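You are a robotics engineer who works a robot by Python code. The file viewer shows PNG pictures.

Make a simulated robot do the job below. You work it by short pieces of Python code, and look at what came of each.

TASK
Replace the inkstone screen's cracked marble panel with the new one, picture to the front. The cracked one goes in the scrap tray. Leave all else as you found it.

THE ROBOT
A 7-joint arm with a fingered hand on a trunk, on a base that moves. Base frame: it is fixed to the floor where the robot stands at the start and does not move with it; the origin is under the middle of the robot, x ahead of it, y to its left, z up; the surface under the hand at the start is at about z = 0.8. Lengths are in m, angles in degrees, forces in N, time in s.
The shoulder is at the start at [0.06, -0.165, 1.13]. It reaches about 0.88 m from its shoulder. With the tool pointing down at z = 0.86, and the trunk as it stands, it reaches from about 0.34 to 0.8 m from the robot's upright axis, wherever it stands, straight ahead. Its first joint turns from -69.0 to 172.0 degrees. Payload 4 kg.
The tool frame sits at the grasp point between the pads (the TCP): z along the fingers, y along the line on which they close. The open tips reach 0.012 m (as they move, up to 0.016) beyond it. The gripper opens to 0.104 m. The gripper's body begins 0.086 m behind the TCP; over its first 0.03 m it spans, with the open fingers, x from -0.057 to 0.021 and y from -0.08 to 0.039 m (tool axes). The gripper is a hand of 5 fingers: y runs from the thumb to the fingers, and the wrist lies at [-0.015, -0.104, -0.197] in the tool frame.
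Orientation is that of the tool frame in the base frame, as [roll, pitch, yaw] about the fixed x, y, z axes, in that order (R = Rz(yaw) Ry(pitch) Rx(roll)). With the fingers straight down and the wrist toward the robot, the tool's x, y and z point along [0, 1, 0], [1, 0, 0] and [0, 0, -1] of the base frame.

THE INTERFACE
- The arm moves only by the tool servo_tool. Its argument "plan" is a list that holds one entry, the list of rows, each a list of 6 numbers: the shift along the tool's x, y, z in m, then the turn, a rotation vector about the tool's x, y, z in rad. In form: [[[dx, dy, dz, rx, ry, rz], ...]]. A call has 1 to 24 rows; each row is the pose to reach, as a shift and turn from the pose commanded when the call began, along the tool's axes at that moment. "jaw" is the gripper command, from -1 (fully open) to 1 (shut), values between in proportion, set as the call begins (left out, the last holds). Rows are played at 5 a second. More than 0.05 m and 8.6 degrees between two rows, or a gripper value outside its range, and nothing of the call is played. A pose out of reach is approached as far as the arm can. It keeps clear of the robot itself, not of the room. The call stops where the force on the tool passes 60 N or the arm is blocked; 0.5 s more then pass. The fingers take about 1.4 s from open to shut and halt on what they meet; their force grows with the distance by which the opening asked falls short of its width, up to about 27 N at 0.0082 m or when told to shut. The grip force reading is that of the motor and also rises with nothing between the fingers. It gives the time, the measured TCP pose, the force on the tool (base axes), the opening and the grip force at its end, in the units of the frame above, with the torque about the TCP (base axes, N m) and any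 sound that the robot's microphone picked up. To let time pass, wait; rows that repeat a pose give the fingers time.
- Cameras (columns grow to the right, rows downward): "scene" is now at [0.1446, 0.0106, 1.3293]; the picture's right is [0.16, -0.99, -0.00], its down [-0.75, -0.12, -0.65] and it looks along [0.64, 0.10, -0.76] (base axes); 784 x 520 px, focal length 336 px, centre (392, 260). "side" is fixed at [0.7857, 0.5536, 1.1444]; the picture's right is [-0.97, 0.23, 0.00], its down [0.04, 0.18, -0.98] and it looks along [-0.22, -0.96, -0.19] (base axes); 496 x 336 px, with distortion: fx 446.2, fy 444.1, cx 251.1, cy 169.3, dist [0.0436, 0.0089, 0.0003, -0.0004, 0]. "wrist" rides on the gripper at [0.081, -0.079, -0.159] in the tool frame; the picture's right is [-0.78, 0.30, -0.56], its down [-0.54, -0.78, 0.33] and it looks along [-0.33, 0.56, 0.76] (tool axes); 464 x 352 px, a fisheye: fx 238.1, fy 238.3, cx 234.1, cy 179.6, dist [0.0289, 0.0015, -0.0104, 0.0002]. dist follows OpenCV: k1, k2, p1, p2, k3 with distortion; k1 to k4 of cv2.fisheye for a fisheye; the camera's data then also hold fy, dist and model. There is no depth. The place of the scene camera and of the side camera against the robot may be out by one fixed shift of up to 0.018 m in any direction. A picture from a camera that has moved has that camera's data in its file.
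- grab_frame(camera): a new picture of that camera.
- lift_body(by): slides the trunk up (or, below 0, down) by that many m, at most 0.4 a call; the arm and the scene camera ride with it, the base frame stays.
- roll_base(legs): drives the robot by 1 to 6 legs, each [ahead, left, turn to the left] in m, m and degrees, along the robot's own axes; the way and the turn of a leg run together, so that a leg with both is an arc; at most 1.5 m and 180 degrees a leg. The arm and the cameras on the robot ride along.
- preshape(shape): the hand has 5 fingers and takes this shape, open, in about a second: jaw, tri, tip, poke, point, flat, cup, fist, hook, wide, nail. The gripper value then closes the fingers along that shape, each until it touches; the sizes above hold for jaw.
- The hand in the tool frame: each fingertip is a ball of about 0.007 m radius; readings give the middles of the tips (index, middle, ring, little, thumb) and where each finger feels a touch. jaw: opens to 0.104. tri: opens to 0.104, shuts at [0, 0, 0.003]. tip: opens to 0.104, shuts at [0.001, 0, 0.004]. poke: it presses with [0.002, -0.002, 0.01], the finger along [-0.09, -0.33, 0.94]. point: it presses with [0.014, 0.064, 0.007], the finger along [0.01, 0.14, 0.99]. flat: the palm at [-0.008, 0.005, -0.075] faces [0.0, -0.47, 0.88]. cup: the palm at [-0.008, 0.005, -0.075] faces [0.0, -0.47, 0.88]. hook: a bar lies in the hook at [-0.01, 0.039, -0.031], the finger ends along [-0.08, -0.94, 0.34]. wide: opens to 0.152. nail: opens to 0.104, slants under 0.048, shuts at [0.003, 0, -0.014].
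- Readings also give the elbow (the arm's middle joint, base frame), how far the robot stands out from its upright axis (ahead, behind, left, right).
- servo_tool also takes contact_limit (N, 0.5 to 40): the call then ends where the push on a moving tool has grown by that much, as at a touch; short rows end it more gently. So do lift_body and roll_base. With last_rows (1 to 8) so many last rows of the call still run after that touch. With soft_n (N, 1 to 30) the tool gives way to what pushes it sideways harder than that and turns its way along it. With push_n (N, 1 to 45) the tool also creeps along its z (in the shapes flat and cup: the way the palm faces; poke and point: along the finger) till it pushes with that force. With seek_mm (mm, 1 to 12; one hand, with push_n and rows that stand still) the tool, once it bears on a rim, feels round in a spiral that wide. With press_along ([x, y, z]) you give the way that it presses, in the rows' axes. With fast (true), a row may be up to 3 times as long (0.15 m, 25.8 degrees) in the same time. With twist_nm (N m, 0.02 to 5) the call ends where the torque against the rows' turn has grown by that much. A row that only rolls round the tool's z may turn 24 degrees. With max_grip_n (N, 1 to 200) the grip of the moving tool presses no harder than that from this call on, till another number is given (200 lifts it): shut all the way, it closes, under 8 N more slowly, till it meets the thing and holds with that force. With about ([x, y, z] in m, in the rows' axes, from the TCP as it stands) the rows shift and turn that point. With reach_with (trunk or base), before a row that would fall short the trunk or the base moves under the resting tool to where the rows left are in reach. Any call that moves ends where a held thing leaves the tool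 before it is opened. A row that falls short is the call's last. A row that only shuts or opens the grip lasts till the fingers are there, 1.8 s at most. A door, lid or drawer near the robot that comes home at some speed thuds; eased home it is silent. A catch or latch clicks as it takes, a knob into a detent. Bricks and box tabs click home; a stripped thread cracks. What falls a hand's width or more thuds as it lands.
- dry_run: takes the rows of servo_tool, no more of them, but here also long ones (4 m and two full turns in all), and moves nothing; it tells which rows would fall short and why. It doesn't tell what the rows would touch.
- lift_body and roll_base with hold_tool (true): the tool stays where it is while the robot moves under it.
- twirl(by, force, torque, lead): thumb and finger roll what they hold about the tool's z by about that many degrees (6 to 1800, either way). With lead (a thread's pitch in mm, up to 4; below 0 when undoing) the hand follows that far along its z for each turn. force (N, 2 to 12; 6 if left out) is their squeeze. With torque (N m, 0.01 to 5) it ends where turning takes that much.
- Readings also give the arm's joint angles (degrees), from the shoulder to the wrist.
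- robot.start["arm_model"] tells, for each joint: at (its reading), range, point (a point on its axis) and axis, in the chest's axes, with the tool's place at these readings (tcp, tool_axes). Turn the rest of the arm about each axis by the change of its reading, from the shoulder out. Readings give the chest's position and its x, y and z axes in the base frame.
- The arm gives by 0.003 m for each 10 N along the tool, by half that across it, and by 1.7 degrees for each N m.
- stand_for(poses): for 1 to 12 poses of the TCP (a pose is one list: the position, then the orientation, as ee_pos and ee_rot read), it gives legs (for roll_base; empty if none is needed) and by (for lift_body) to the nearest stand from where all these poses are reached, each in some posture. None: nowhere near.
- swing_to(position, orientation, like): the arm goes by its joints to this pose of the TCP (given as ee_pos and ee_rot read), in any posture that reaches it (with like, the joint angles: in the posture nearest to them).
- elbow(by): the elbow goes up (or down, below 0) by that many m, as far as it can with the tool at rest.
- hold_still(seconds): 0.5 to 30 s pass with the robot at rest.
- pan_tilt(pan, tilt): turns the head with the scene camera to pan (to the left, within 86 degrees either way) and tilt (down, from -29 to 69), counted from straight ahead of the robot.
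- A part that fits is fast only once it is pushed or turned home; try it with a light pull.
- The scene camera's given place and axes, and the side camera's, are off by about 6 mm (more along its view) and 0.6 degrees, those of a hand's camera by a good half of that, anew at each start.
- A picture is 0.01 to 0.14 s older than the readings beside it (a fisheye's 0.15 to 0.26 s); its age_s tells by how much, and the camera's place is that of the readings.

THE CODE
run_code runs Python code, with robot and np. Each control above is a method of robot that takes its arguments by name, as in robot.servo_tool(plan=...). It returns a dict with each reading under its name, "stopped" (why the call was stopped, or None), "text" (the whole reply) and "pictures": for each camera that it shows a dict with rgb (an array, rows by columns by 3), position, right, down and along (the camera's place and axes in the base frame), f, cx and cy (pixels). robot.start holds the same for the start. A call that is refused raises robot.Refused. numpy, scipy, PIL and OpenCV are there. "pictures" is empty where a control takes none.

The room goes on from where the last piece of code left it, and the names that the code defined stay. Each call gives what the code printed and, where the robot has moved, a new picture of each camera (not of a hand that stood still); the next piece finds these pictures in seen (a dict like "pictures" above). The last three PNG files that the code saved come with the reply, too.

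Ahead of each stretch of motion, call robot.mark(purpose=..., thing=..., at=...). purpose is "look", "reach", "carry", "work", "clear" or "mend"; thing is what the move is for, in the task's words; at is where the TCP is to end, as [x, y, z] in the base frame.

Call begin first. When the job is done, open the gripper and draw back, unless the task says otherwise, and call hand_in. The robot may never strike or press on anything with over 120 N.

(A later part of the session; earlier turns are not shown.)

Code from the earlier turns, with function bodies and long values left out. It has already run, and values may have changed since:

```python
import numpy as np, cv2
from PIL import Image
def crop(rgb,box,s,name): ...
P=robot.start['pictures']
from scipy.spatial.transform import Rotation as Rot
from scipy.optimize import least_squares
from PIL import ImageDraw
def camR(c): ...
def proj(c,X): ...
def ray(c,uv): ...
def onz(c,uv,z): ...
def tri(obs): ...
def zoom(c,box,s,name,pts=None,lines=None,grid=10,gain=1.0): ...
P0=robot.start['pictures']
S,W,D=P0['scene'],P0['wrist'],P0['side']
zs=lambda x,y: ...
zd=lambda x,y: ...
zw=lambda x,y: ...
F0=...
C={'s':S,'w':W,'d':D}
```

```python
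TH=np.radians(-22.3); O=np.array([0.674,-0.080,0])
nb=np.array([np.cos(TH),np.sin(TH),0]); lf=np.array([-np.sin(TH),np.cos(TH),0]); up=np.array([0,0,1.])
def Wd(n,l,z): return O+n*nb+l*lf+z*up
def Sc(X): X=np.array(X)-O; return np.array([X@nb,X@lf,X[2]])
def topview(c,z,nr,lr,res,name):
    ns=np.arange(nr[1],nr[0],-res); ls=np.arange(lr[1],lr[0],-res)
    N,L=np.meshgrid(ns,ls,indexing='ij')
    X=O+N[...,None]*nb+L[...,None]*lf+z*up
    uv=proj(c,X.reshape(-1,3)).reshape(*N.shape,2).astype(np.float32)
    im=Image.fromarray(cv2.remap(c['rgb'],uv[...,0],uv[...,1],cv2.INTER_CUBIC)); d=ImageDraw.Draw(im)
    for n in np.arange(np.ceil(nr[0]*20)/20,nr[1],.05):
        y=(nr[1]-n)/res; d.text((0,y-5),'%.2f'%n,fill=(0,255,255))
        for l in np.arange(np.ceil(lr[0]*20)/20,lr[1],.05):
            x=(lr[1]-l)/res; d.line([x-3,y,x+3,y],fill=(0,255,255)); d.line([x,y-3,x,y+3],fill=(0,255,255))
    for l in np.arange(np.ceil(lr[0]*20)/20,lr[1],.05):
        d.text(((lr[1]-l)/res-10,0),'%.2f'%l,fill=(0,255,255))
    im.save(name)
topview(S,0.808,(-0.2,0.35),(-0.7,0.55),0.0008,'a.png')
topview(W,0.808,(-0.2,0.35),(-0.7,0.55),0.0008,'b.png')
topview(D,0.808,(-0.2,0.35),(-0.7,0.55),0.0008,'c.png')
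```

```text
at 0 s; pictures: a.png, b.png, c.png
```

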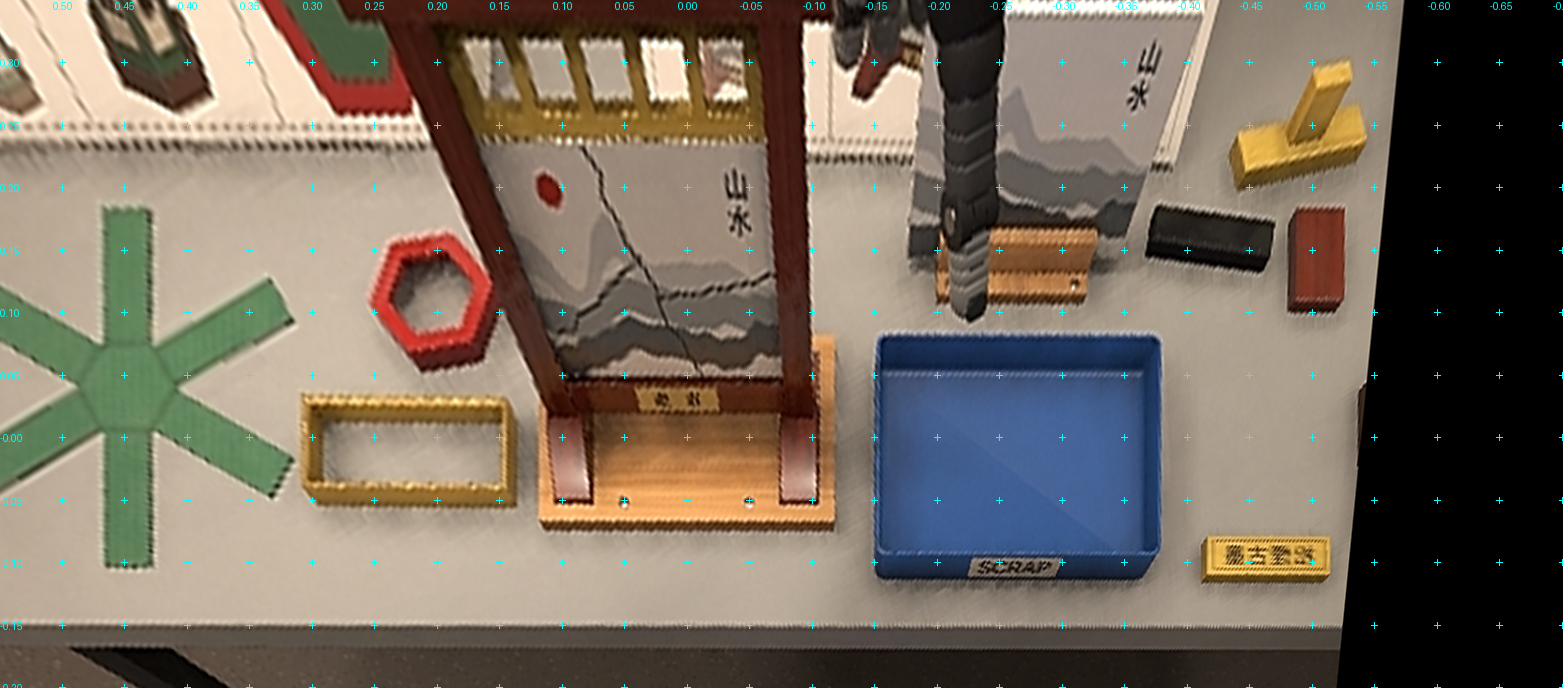

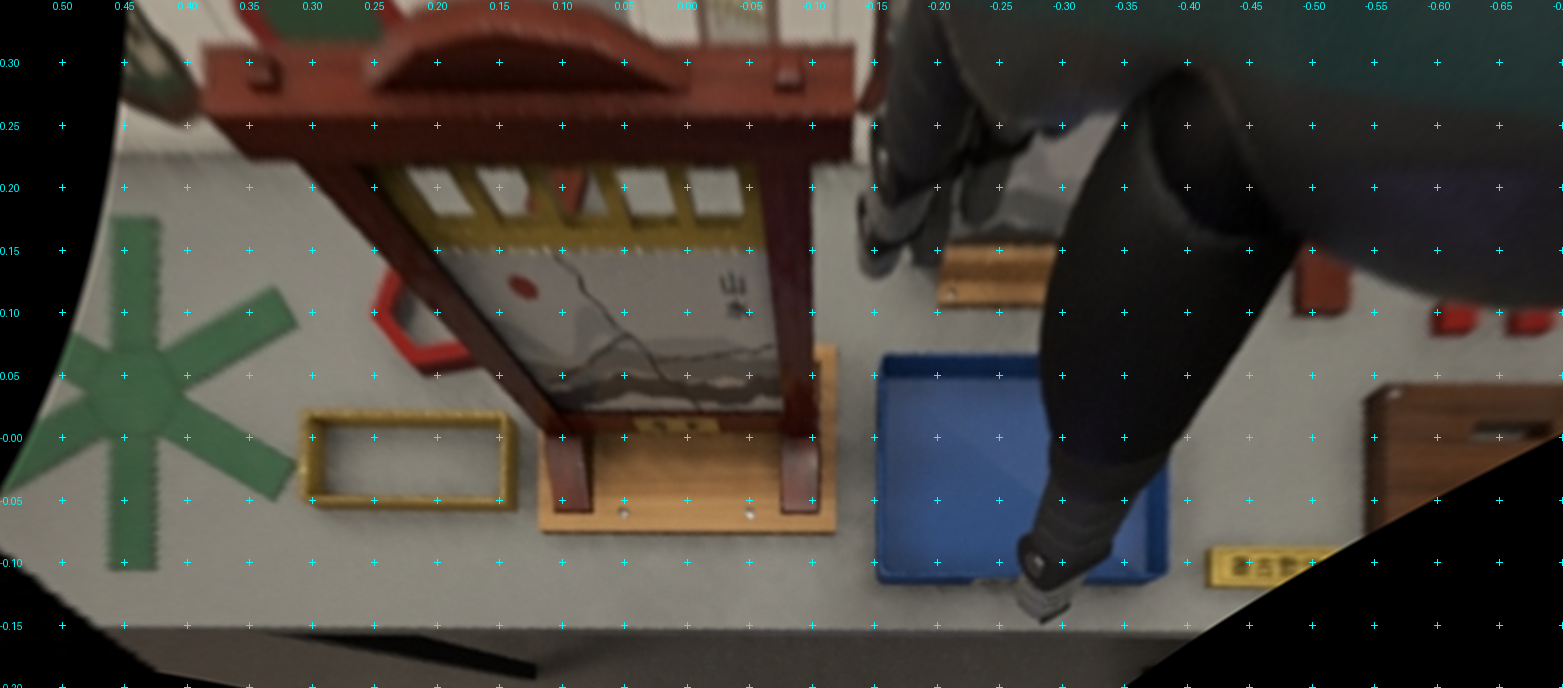

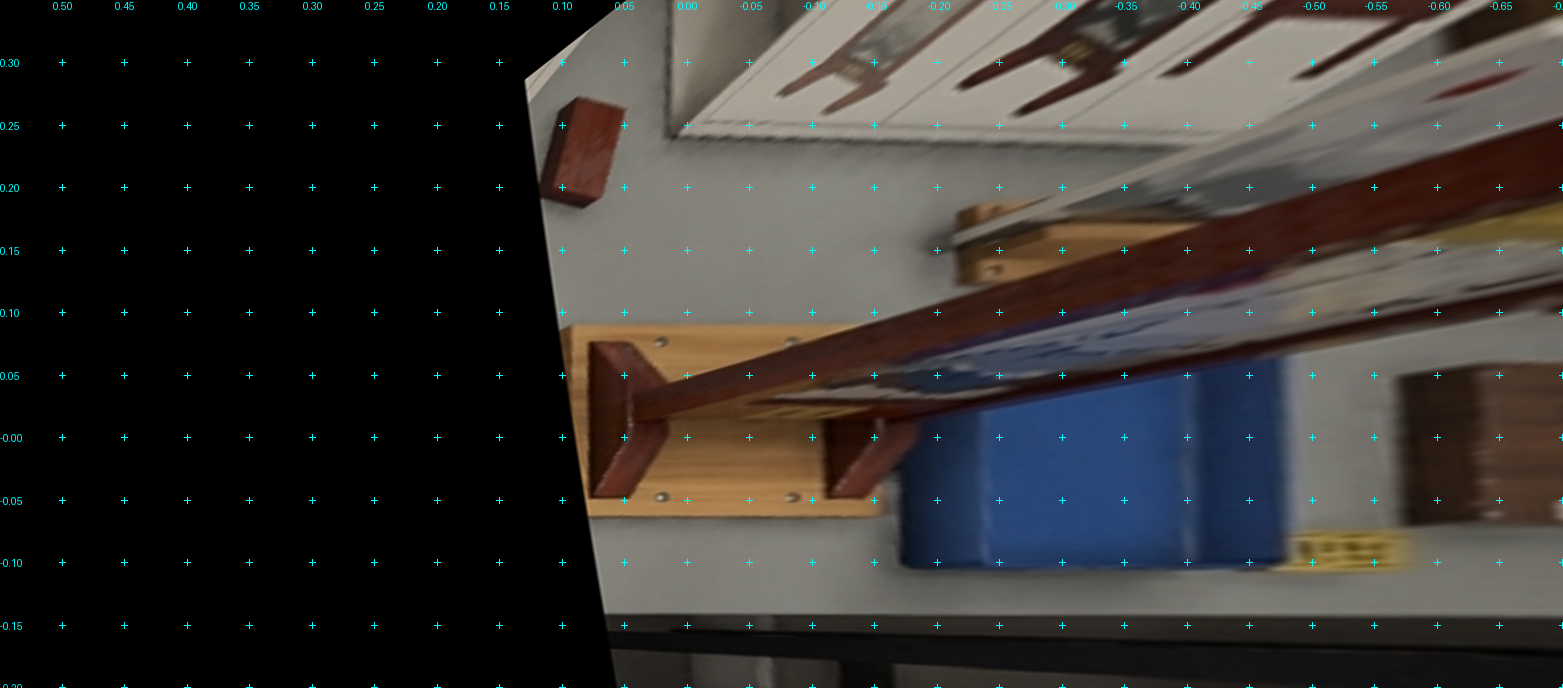

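```python
from scipy.spatial.transform import Slerp
from scipy.interpolate import PchipInterpolator, CubicSpline
def RR(e): return Rot.from_euler('xyz',e,degrees=True).as_matrix()
def EE(R): return Rot.from_matrix(R).as_euler('xyz',degrees=True)
R0=np.array([lf,nb,-up]).T
st={'last':robot.start,'p':np.array(robot.start['ee_pos']),'R':RR(robot.start['ee_rot'])}
def rows_of(poses):
    p,R=st['p'],st['R']
    return [list(map(float,np.r_[R.T@(np.array(q)-p),Rot.from_matrix(R.T@Q).as_rotvec()])) for q,Q in poses]
def dry(poses):
    r=robot.dry_run(plan=[rows_of(poses)]); print(r['text']); return r
print(EE(R0))
for nm,ps in {
 'rail':[(Wd(-.05,0,1.10),R0),(Wd(0,0,1.10),R0),(Wd(0,0,1.025),R0),(Wd(0,0,1.08),R0),(Wd(-.113,0,1.05),R0),(Wd(-.113,0,.82),R0)],
 'lat':[(Wd(0,0,1.10),R0),(Wd(-.1,.1,1.07),R0),(Wd(-.1,.22,.9),R0),(Wd(-.1,.22,.83),R0)],
 'pan':[(Wd(0,0,1.10),R0),(Wd(0,0,.96),R0),(Wd(0,0,1.17),R0),(Wd(0,-.26,1.12),R0),(Wd(.135,-.26,1.0),R0),(Wd(.135,-.26,.91),R0)],
 }.items():
    print(nm); dry(ps)
```

```text
[180.    0.   67.7]
rail
every row is in reach
fingertips at the last pose, as now bent (base frame): [[0.624, -0.052, 0.818], [0.619, -0.068, 0.817], [0.613, -0.084, 0.821], [0.605, -0.097, 0.84], [0.514, -0.014, 0.819]]
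lat
every row is in reach
fingertips at the last pose, as now bent (base frame): [[0.719, 0.147, 0.829], [0.714, 0.131, 0.828], [0.708, 0.115, 0.832], [0.7, 0.102, 0.851], [0.609, 0.185, 0.829]]
pan
every row is in reach
fingertips at the last pose, as now bent (base frame): [[0.756, -0.386, 0.908], [0.75, -0.403, 0.907], [0.744, -0.418, 0.911], [0.736, -0.431, 0.93], [0.645, -0.348, 0.909]]
at 0 s; pictures: scene, wrist, side
```

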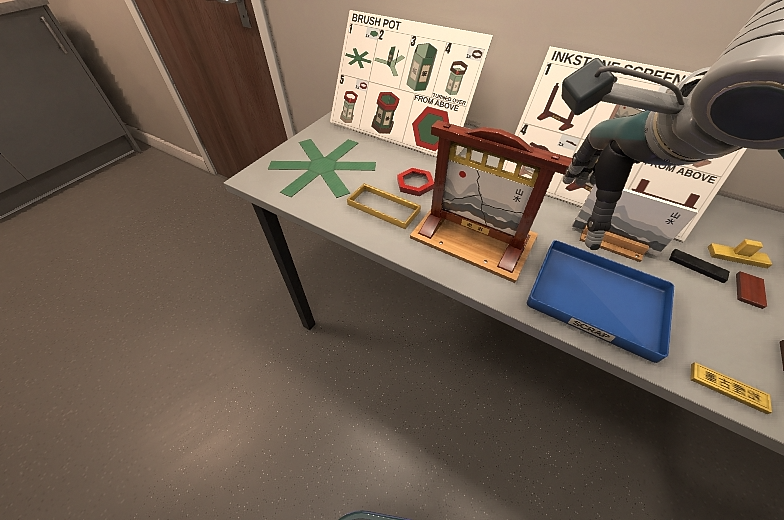

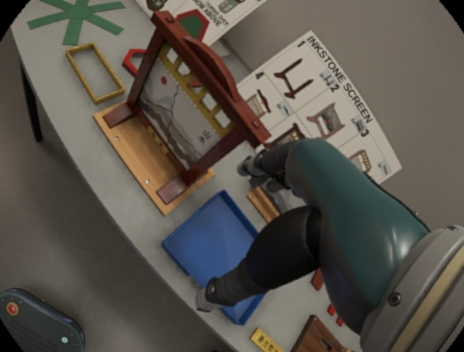

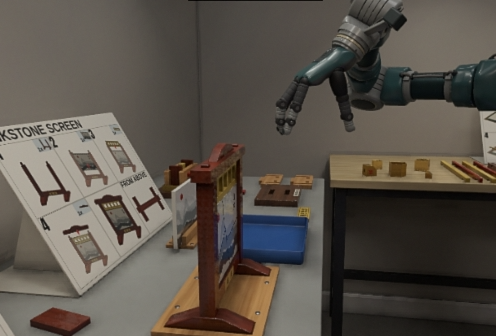

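```python
LOG=[]
def jw(w): return float(np.clip(1-2*w/0.104,-1,1))
def path(wps,v=0.16,w=30.,n=None,ease=True):
    """smooth rows through waypoints [(p,R)...] from the commanded pose"""
    P=np.array([st['p']]+[np.array(a,float) for a,_ in wps]); Rs=Rot.from_matrix([st['R']]+[b for _,b in wps])
    rv=(Rs[0].inv()*Rs).as_rotvec()
    dt=np.maximum(np.linalg.norm(np.diff(P,axis=0),axis=1)/v,np.degrees((Rs[:-1].inv()*Rs[1:]).magnitude())/w)+1e-6
    T=np.r_[0,np.cumsum(dt)]
    Q=np.array([Sc(p) for p in P])
    fp=PchipInterpolator(T,Q,axis=0); fr=PchipInterpolator(T,rv,axis=0)
    if n is None: n=int(np.clip(np.ceil(T[-1]*5*1.3),2,24))
    u=np.arange(1,n+1)/n
    if ease:
        g=np.linspace(0,1,401); sp=np.minimum(1,np.minimum(g,1-g)/0.25+0.08); cs=np.r_[0,np.cumsum((sp[1:]+sp[:-1])/2)]; u=np.interp(u,g,cs/cs[-1])
    return [(Wd(*fp(t*T[-1])),(Rs[0]*Rot.from_rotvec(fr(t*T[-1]))).as_matrix()) for t in u]
def show(r):
    p=np.array(r['ee_pos']); R=RR(r['ee_rot']); F=np.array(r['wrist_force']); Tq=np.array(r['wrist_torque'])
    B=np.array([nb,lf,up])
    print('t',r['t'],'stop',r['stopped'],'| nlz',Sc(p),'cmd',Sc(st['p']),'| rot vs R0 (n,l,z)',np.round(B@Rot.from_matrix(R@R0.T).as_rotvec(degrees=True),2))
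    print('   F nlz',np.round(B@F,2),'T',np.round(B@Tq,3),'w',r['gripper_width'],'gf',r['gripper_force'])
    known={'stopped','text','t','ee_pos','ee_rot','wrist_force','wrist_torque','gripper_width','gripper_force','shape','fingertips','elbow','trunk travel left (down, up)','robot x, y, heading','stands out','chest position','chest axes','head pan, tilt','pictures'}
    print('   ',{k:v for k,v in r.items() if k not in known})
def tips(r):
    p=np.array(r['ee_pos']); R=RR(r['ee_rot'])
    return np.array([Sc(p+R@np.array(t)) for t in r['fingertips']])
def go(poses,quiet=False,**kw):
    r=robot.servo_tool(plan=[rows_of(poses)],**kw)
    if r['stopped'] or 'push_n' in kw or 'soft_n' in kw:
        st['p']=np.array(r['ee_pos']); st['R']=RR(r['ee_rot'])
    else:
        st['p']=np.array(poses[-1][0]); st['R']=poses[-1][1]
    st['last']=r; LOG.append(r)
    if not quiet: show(r)
    return r
def pics():
    return {k:robot.grab_frame(camera=k)['pictures'][k] for k in ('scene','wrist','side')}
tgt=Wd(0,0.004,1.085)
robot.mark(purpose='reach',thing='top rail of the inkstone screen',at=list(map(float,tgt)))
Rm=Slerp([0,1],Rot.from_matrix([st['R'],R0]))(0.55).as_matrix()
ps=path([(Wd(-0.085,-0.085,1.095),Rm),(tgt,R0)])
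print(len(ps))
r=go(ps,jaw=jw(0.055))
print(r['text'])
```

```text
9
t 2.4 stop None | nlz [-0.0004  0.0057  1.0861] cmd [-0.     0.004  1.085] | rot vs R0 (n,l,z) [ 0.1 -0.2  0.4]
   F nlz [0.37 0.15 0.3 ] T [-0.008  0.019  0.01 ] w 0.0542 gf 0.0
    {'joint angles': [95.2, 22.6, -70.4, 76.3, 52.8, -99.5, 66.0], "joints allow a turn about the tool's z of": [70.0, -110.0]}
t: 2.4
ee_pos: [0.6758, -0.0746, 1.0861]
ee_rot: [179.8, -0.1, 68.1]
wrist_force: [0.4, 0.0, 0.3]
wrist_torque: [0.0, 0.02, 0.01]
gripper_width: 0.0542
gripper_force: 0.0
shape: jaw
fingertips: [[0.0063, 0.0349, 0.0042], [-0.0109, 0.0343, 0.0039], [-0.0272, 0.0361, 0.0008], [-0.0425, 0.0367, -0.012], [0.0, -0.0351, 0.0032]]
joint angles: [95.2, 22.6, -70.4, 76.3, 52.8, -99.5, 66.0]
elbow: [0.3804, -0.2763, 1.1672]
joints allow a turn about the tool's z of: [70.0, -110.0]
trunk travel left (down, up): [-0.625, 0.285]
robot x, y, heading: [0.0013, 0.0005, -0.0]
stands out: [0.737, 0.24, 0.24, 0.358]
chest position: [0.0026, -0.0008, 1.1297]
chest axes: [[1.0, 0.0, -0.0033], [0.0, 1.0, 0.0019], [0.0033, -0.0019, 1.0]]
head pan, tilt: [9.0, 49.6]
at 2 s; pictures: scene, wrist, side
```

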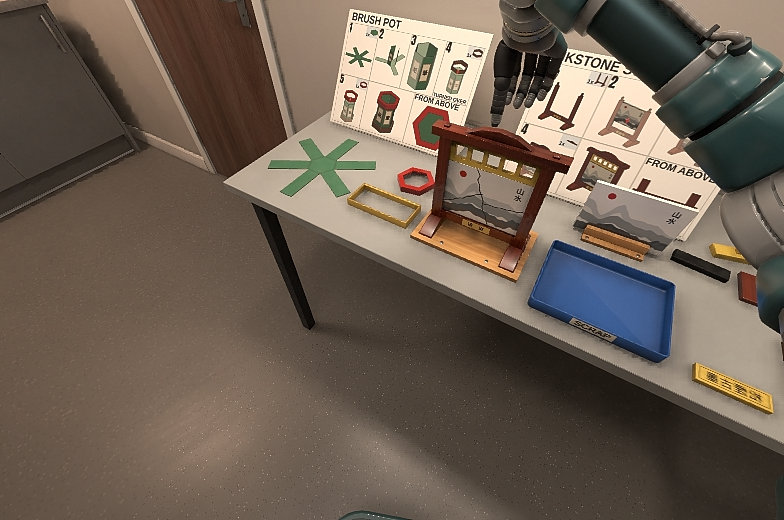

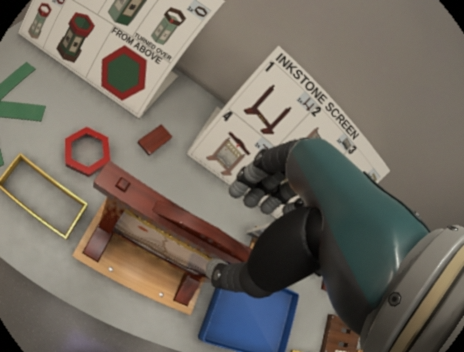

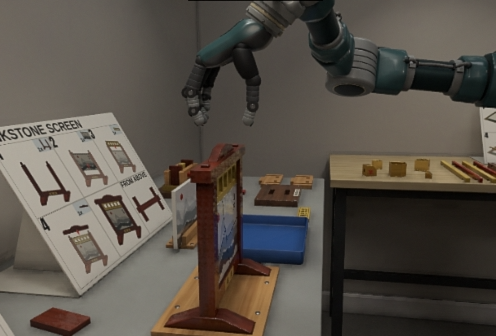

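```python
P1=dict(seen); r1=r
print({k:(v['position'],v['along']) for k,v in P1.items()})
ft=lambda r:np.array([np.array(r['ee_pos'])+RR(r['ee_rot'])@np.array(t) for t in r['fingertips']])
zoom(P1['wrist'],(60,130,290,330),6,'a.png',pts=ft(r1),gain=1.3)
zoom(P1['scene'],(480,60,720,270),6,'b.png',pts=ft(r1),gain=1.2)
zoom(P1['side'],(160,70,290,200),8,'c.png',pts=ft(r1),gain=1.4)
```

```text
{'scene': (array([0.146 , 0.0121, 1.3279]), array([ 0.6376,  0.103 , -0.7635])), 'wrist': (array([0.6323, 0.028 , 1.2435]), array([ 0.3955, -0.5173, -0.759 ])), 'side': (array([0.7857, 0.5536, 1.1444]), array([-0.222 , -0.9565, -0.1892]))}
at 2 s; pictures: a.png, b.png, c.png
```

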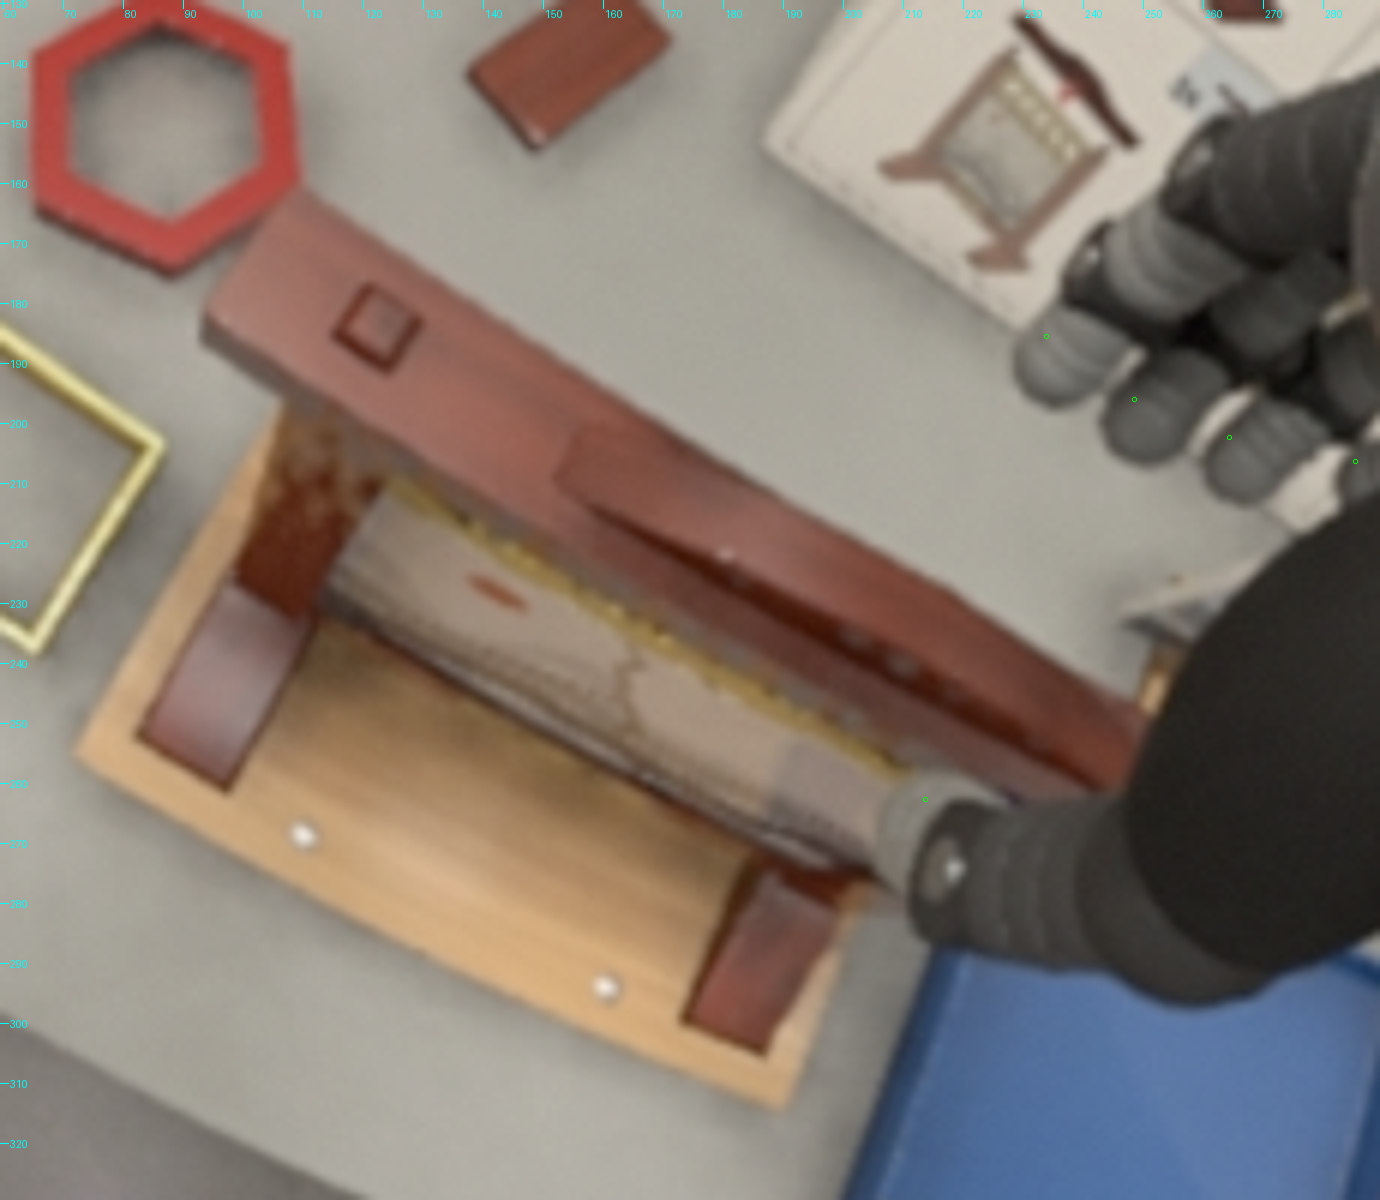

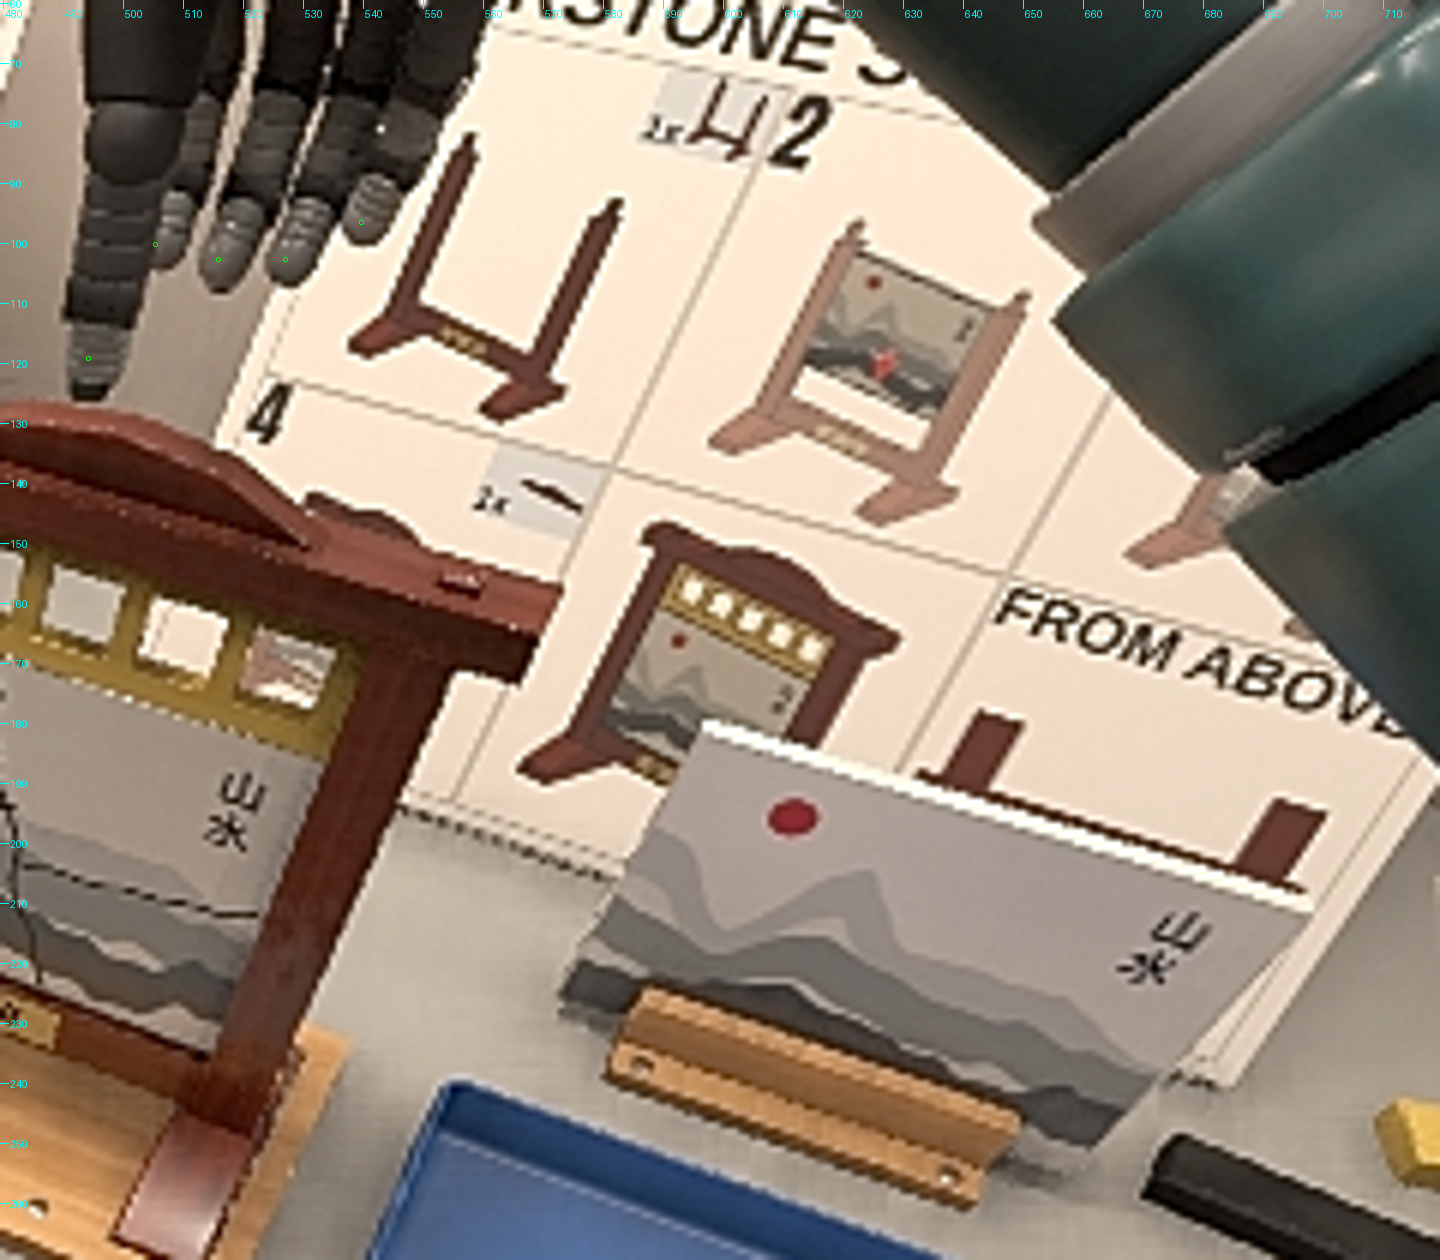

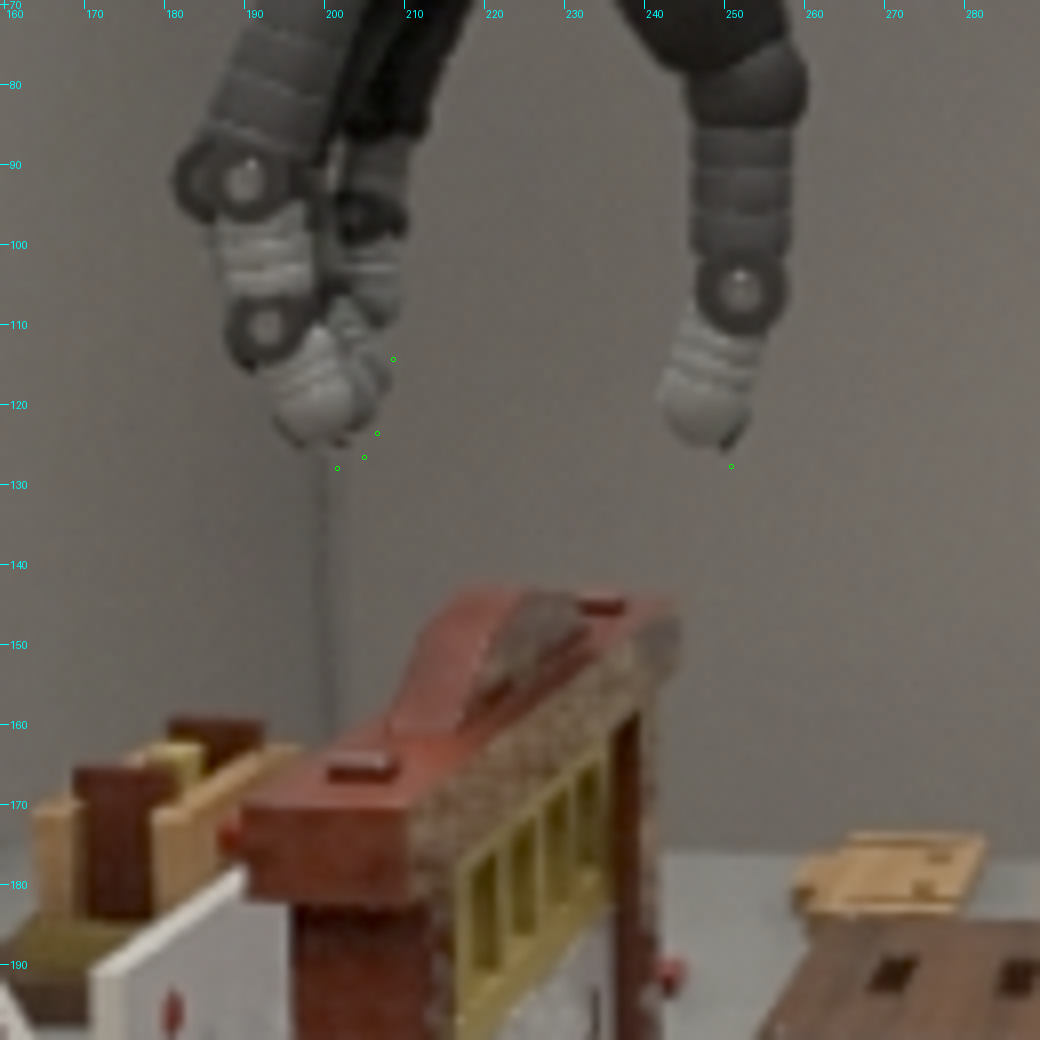

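```python
def Z(box,s): return lambda x,y:np.array([box[0]+x/s-.5,box[1]+y/s-.5])
def corr(c,d):
    R=camR(c); c2=dict(c); c2['position']=np.array(c['position'])+R.T@d[:3]
    R2=Rot.from_rotvec(d[3:]).as_matrix()@R; c2['right'],c2['down'],c2['along']=R2; return c2
# model of the screen: name -> f(params) in (n,l,z)
MP=dict(on=0.,ol=0.,yaw=0.,zb=0.82,tl=0.094,zt=1.040,sn=0.06,sl=0.05,bn=0.076,bl=0.118,rn=0.0125,rl=0.117,zr=1.037,zrb=1.021,fn=0.06,fl1=0.078,fl2=0.105,zf=0.822)
def model(name,m):
    T={'tenL':(0,m['tl'],m['zt']),'tenR':(0,-m['tl'],m['zt']),'scFL':(-m['sn'],m['sl'],m['zb']),'scFR':(-m['sn'],-m['sl'],m['zb']),
       'scBL':(m['sn'],m['sl'],m['zb']),'scBR':(m['sn'],-m['sl'],m['zb']),
       'bFL':(-m['bn'],m['bl'],m['zb']),'bFR':(-m['bn'],-m['bl'],m['zb']),'bBR':(m['bn'],-m['bl'],m['zb']),'bBL':(m['bn'],m['bl'],m['zb']),
       'railFL':(-m['rn'],m['rl'],m['zr']),'railBL':(m['rn'],m['rl'],m['zr']),'railFR':(-m['rn'],-m['rl'],m['zr']),'railBR':(m['rn'],-m['rl'],m['zr']),
       'railFLb':(-m['rn'],m['rl'],m['zrb']),'railBLb':(m['rn'],m['rl'],m['zrb']),'railFRb':(-m['rn'],-m['rl'],m['zrb']),
       'footL_FL':(-m['fn'],m['fl2'],m['zf']),'footL_FR':(-m['fn'],m['fl1'],m['zf']),'footR_FL':(-m['fn'],-m['fl1'],m['zf']),'footR_FR':(-m['fn'],-m['fl2'],m['zf'])}
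    if name not in T: return None
    return loc2w(T[name],m)
def loc2w(q,m):
    n,l,z=q; c,s=np.cos(m['yaw']),np.sin(m['yaw'])
    return Wd(m['on']+c*n-s*l,m['ol']+s*n+c*l,z)
OBS=[]  # (camname, cam, key or xyz, uv, sigma)
nm={'s':'scene','w':'wrist','d':'side'}
for k,o in F0.items():
    for c,uv in o.items(): OBS.append((nm[c],C[c],k,np.array(uv),0.6))
def add(cn,cam,z,d,sig=0.6):
    for k,uv in d.items(): OBS.append((cn,cam,k,z(*uv),sig))
add('side',D,Z((140,130),6),{'scBL':(224,1061),'scBR':(341,887),'bBL':(66,1213),'railFLb':(427,318),'railBLb':(305,314),'npTL':(200,370),'npsun':(250,400),'npBL':(214,712),'hsL':(313,684)})
add('wrist',W,Z((85,0),6),{'railBR':(1118,815),'railFLb':(395,120),'hsL':(1000,1181)})
add('scene',S,Z((400,110),6),{'railFLb':(189,147)})
add('wrist',P1['wrist'],Z((60,130),6),{'tenL':(380,322),'railFL':(203,316),'railBL':(298,185),'scFL':(303,834),'scFR':(605,987),'bFL':(73,753),'bFR':(787,1110),
   'footL_FL':(138,737),'footL_FR':(228,792),'footR_FL':(683,1022),'footR_FR':(765,1055),'sun':(498,595),'railFLb':(201,341)})
add('scene',P1['scene'],Z((480,60),6),{'tenR':(461,580),'railBR':(564,587),'railFR':(533,636),'railFRb':(519,684),'npTL':(703,725),'npsun':(793,817),'npBL':(560,997),'hsL':(642,1066)})
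T1=ft(r1)
for cn,z,d in [('wrist',Z((60,130),6),{0:(1058,365),1:(1146,422),2:(1245,463),4:(927,817)}),
               ('scene',Z((480,60),6),{1:(222,268),2:(289,263),3:(366,222),4:(92,370)}),
               ('side',Z((160,70),8),{0:(313,408),4:(706,408)})]:
    for i,uv in d.items(): OBS.append((cn,P1[cn],T1[i],z(*uv),1.0))
CAL={k:np.zeros(6) for k in ('scene','wrist','side')}; PTS={}
def BA(verbose=True):
    global MP
    keys=list(MP); free=sorted({k for _,_,k,_,_ in OBS if isinstance(k,str) and model(k,MP) is None})
    for k in free:
        if k not in PTS: PTS[k]=tri([(c,uv) for _,c,kk,uv,_ in OBS if isinstance(kk,str) and kk==k])[0]
    x0=np.r_[CAL['scene'],CAL['wrist'],CAL['side'],[MP[k] for k in keys],np.concatenate([PTS[k] for k in free])]
    def un(x):
        cal={'scene':x[:6],'wrist':x[6:12],'side':x[12:18]}; m=dict(zip(keys,x[18:18+len(keys)])); p=dict(zip(free,x[18+len(keys):].reshape(-1,3))); return cal,m,p
    def res(x):
        cal,m,p=un(x); out=[]
        for cn,c,k,uv,sg in OBS:
            X=k if not isinstance(k,str) else (p[k] if k in p else model(k,m))
            out.append((proj(corr(c,cal[cn]),X)[0]-uv)/sg)
        out+= [cal['scene']/np.r_[[.01]*3,[.008]*3],cal['side']/np.r_[[.01]*3,[.008]*3],cal['wrist']/np.r_[[.003]*3,[.005]*3]]
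        return np.concatenate(out)
    s=least_squares(res,x0,x_scale=1e-3,loss='soft_l1'); cal,m,p=un(s.x); CAL.update(cal); MP=m; PTS.update(p)
    cov=np.linalg.pinv(s.jac.T@s.jac); sd=np.sqrt(np.diag(cov))
    if verbose:
        print(CAL); print({k:(round(m[k],4),round(sd[18+i],4)) for i,k in enumerate(keys)}); print({k:Sc(v) for k,v in p.items()})
        rr=res(s.x)[:2*len(OBS)].reshape(-1,2); print('rms',np.sqrt((rr**2).mean()))
        for (cn,c,k,uv,sg),e in zip(OBS,rr):
            if np.abs(e).max()>1.8: print(cn,k,np.round(e*sg,1))
BA()
```

```text
{'scene': array([-0.0042, -0.0039, -0.0034,  0.0048, -0.0005, -0.0069]), 'wrist': array([-0.0015, -0.0031,  0.0024,  0.0001, -0.003 , -0.0082]), 'side': array([ 0.0003,  0.0072, -0.0063,  0.0059, -0.007 , -0.0062])}
{'on': (np.float64(0.0031), np.float64(0.0008)), 'ol': (np.float64(0.0022), np.float64(0.0007)), 'yaw': (np.float64(-0.0111), np.float64(0.0033)), 'zb': (np.float64(0.8109), np.float64(0.0012)), 'tl': (np.float64(0.0941), np.float64(0.0005)), 'zt': (np.float64(1.0338), np.float64(0.0009)), 'sn': (np.float64(0.0599), np.float64(0.0005)), 'sl': (np.float64(0.05), np.float64(0.0005)), 'bn': (np.float64(0.0736), np.float64(0.0006)), 'bl': (np.float64(0.1177), np.float64(0.0006)), 'rn': (np.float64(0.0126), np.float64(0.0003)), 'rl': (np.float64(0.1172), np.float64(0.0004)), 'zr': (np.float64(1.0315), np.float64(0.0008)), 'zrb': (np.float64(1.0169), np.float64(0.0009)), 'fn': (np.float64(0.0601), np.float64(0.0005)), 'fl1': (np.float64(0.0755), np.float64(0.0006)), 'fl2': (np.float64(0.1042), np.float64(0.0006)), 'zf': (np.float64(0.812), np.float64(0.0012))}
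{'hsL': array([ 0.1172, -0.2086,  0.8089]), 'npBL': array([ 0.141 , -0.1757,  0.8092]), 'npTL': array([ 0.1411, -0.1732,  0.9285]), 'npsun': array([ 0.1367, -0.21  ,  0.909 ]), 'sun': array([-0.001 ,  0.0507,  0.9515])}
rms 0.6253579344545673
wrist bFL [ 0.1 -1.3]
wrist [ 0.6432 -0.0615  1.0828] [1.5 2.2]
at 2 s; pictures: none, as the robot has not moved
```

```python
def reframe():
    global O,TH,nb,lf,R0
    O=Wd(MP['on'],MP['ol'],0); TH+=MP['yaw']; MP['on']=MP['ol']=MP['yaw']=0.
    nb=np.array([np.cos(TH),np.sin(TH),0]); lf=np.array([-np.sin(TH),np.cos(TH),0]); R0=np.array([lf,nb,-up]).T
    print(O,np.degrees(TH))
reframe()
def rebase():
    r=st['last']; st['p']=np.array(r['ee_pos']); st['R']=RR(r['ee_rot'])
rebase()
tgt=Wd(0,0.004,1.029)
robot.mark(purpose='reach',thing='top rail of the inkstone screen',at=list(map(float,tgt)))
r=go(path([(tgt,R0)],v=0.08))
r=go([(tgt,R0)],jaw=1.0,max_grip_n=20)
print(tips(r)); print(r['text'])
```

```text
[ 0.6777 -0.0791  0.    ] -22.93692693818823
t 4.8 stop None | nlz [-0.0008  0.0034  1.0286] cmd [-0.     0.004  1.029] | rot vs R0 (n,l,z) [ 0.2  -0.1  -0.46]
   F nlz [-0.06  0.41  0.  ] T [-0.013  0.005  0.01 ] w 0.0542 gf 0.1
    {'joint angles': [89.8, 23.9, -72.7, 79.4, 49.9, -96.5, 70.7], "joints allow a turn about the tool's z of": [80.0, -120.0]}
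t 6.9 stop None | nlz [-0.0013  0.003   1.0288] cmd [-0.     0.004  1.029] | rot vs R0 (n,l,z) [ 0.2   0.2  -0.06]
   F nlz [-0.02  0.32  0.2 ] T [0.015 0.017 0.06 ] w 0.0252 gf 20.1
    {'mean force': [0.63, -0.28, 0.2], 'touch': [[0.006, 0.016, 0.0041], [-0.0115, 0.0161, 0.0026], [-0.0277, 0.0159, 0.0002], None, [0.0006, -0.0094, 0.0016]], 'joint angles': [89.7, 23.9, -72.6, 79.3, 50.1, -96.4, 70.4], "joints allow a turn about the tool's z of": [80.0, -120.0]}
[[ 0.0185  0.0096  1.0244]
 [ 0.0198 -0.0088  1.0257]
 [ 0.0191 -0.0242  1.029 ]
 [ 0.0178 -0.0391  1.0401]
 [-0.0168  0.003   1.0264]]
t: 6.9
ee_pos: [0.6777, -0.0759, 1.0288]
ee_rot: [-179.8, -0.2, 67.0]
wrist_force: [0.1, 0.3, 0.2]
mean force: [0.63, -0.28, 0.2]
wrist_torque: [0.02, 0.01, 0.06]
gripper_width: 0.0252
gripper_force: 20.1
shape: jaw
fingertips: [[0.0067, 0.0198, 0.0044], [-0.0117, 0.0211, 0.003], [-0.0271, 0.0204, -0.0004], [-0.042, 0.0191, -0.0115], [0.0, -0.0155, 0.0025]]
touch: [[0.006, 0.016, 0.0041], [-0.0115, 0.0161, 0.0026], [-0.0277, 0.0159, 0.0002], -, [0.0006, -0.0094, 0.0016]]
joint angles: [89.7, 23.9, -72.6, 79.3, 50.1, -96.4, 70.4]
elbow: [0.3788, -0.2863, 1.1349]
joints allow a turn about the tool's z of: [80.0, -120.0]
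trunk travel left (down, up): [-0.625, 0.285]
robot x, y, heading: [0.0013, 0.0005, -0.0]
stands out: [0.731, 0.24, 0.24, 0.364]
chest position: [0.0046, -0.0014, 1.1316]
chest axes: [[1.0, 0.0001, -0.0035], [-0.0001, 1.0, 0.0019], [0.0035, -0.0019, 1.0]]
head pan, tilt: [9.0, 49.6]
at 7 s; pictures: scene, wrist, side
```

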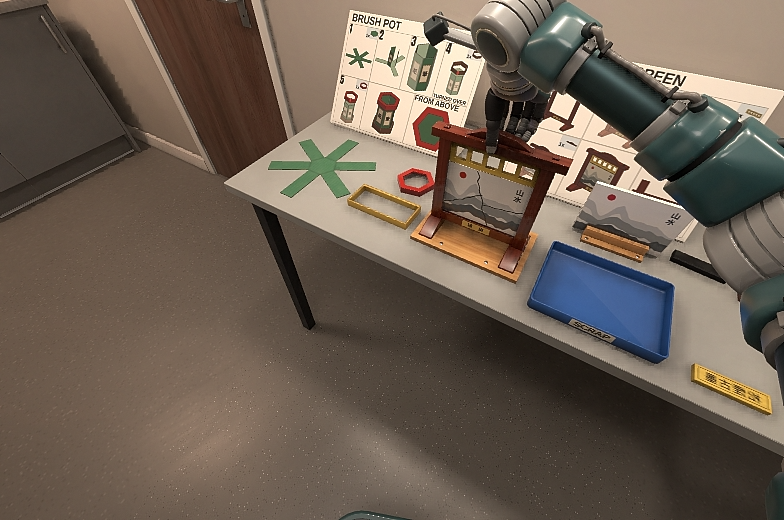

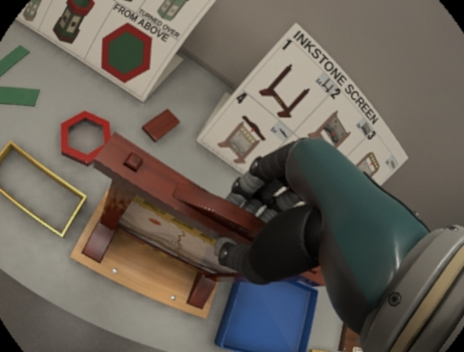

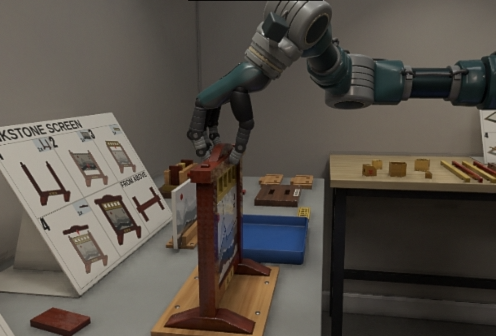

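```python
P2=dict(seen); r2=r
def touches(r):
    p=np.array(r['ee_pos']); R=RR(r['ee_rot'])
    return [None if t is None else np.round(Sc(p+R@np.array(t)),4) for t in r.get('touch',[])]
print(touches(r))
RAIL_SEAT=(np.array(r['ee_pos']),RR(r['ee_rot']))
p0=st['p'].copy()
robot.mark(purpose='work',thing='top rail of the inkstone screen',at=list(map(float,p0+up*0.032)))
r=go([(p0+up*d,R0) for d in (0.002,0.005,0.009,0.014,0.019,0.024,0.028,0.032)],contact_limit=25)
print(tips(r),touches(r))
```

```text
[array([0.0147, 0.009 , 1.0247]), array([ 0.0148, -0.0086,  1.0261]), array([ 0.0146, -0.0248,  1.0284]), None, array([-0.0107,  0.0036,  1.0272])]
t 9.1 stop None | nlz [-0.0013  0.002   1.0585] cmd [-0.     0.004  1.061] | rot vs R0 (n,l,z) [ 0.1   0.2  -0.36]
   F nlz [ 0.1  -1.26 -6.9 ] T [0.032 0.002 0.   ] w 0.0174 gf 20.1
    {'touch': [[0.0068, 0.0145, 0.0059], [-0.0107, 0.0118, 0.0029], [-0.0264, 0.0123, -0.0004], None, [0.0011, -0.0015, 0.0009]], 'joint angles': [92.4, 22.9, -71.0, 77.5, 51.2, -98.7, 68.5], "joints allow a turn about the tool's z of": [70.0, -120.0]}
[[ 0.0161  0.0082  1.0548]
 [ 0.0155 -0.0098  1.0556]
 [ 0.0169 -0.0255  1.0584]
 [ 0.0136 -0.0414  1.0708]
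 [-0.0076  0.003   1.0575]] [array([0.0132, 0.0087, 1.0526]), array([ 0.0104, -0.0088,  1.0555]), array([ 0.0109, -0.0245,  1.0588]), None, array([-0.0028,  0.0031,  1.0576])]
at 9 s; pictures: scene, wrist, side
```

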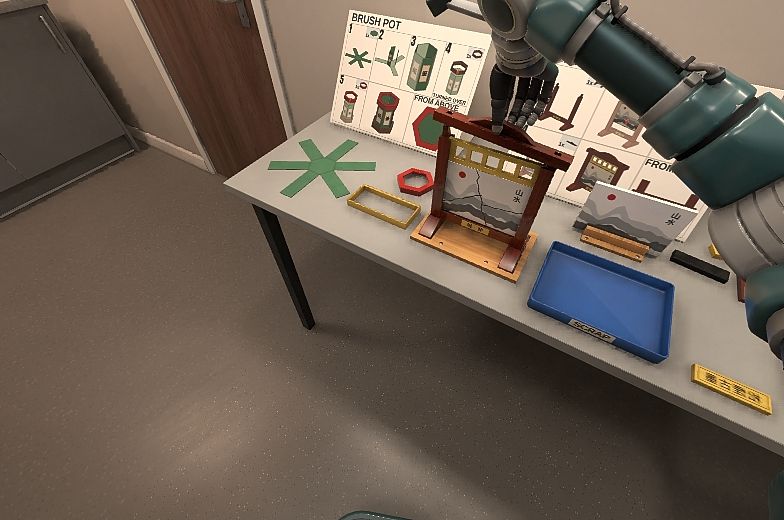

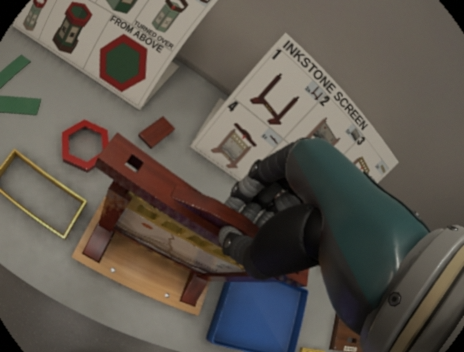

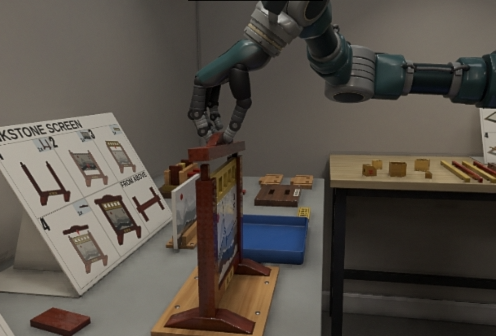

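```python
P3=dict(seen); r3=r
cc=lambda P,k:corr(P[k],CAL[k])
zoom(cc(P3,'wrist'),(80,120,330,300),5.5,'a.png',gain=1.5)
zoom(cc(P3,'scene'),(420,85,590,200),8,'b.png',gain=1.3)
zoom(cc(P3,'side'),(170,95,270,200),10,'c.png',gain=1.5)
```

```text
at 9 s; pictures: a.png, b.png, c.png
```

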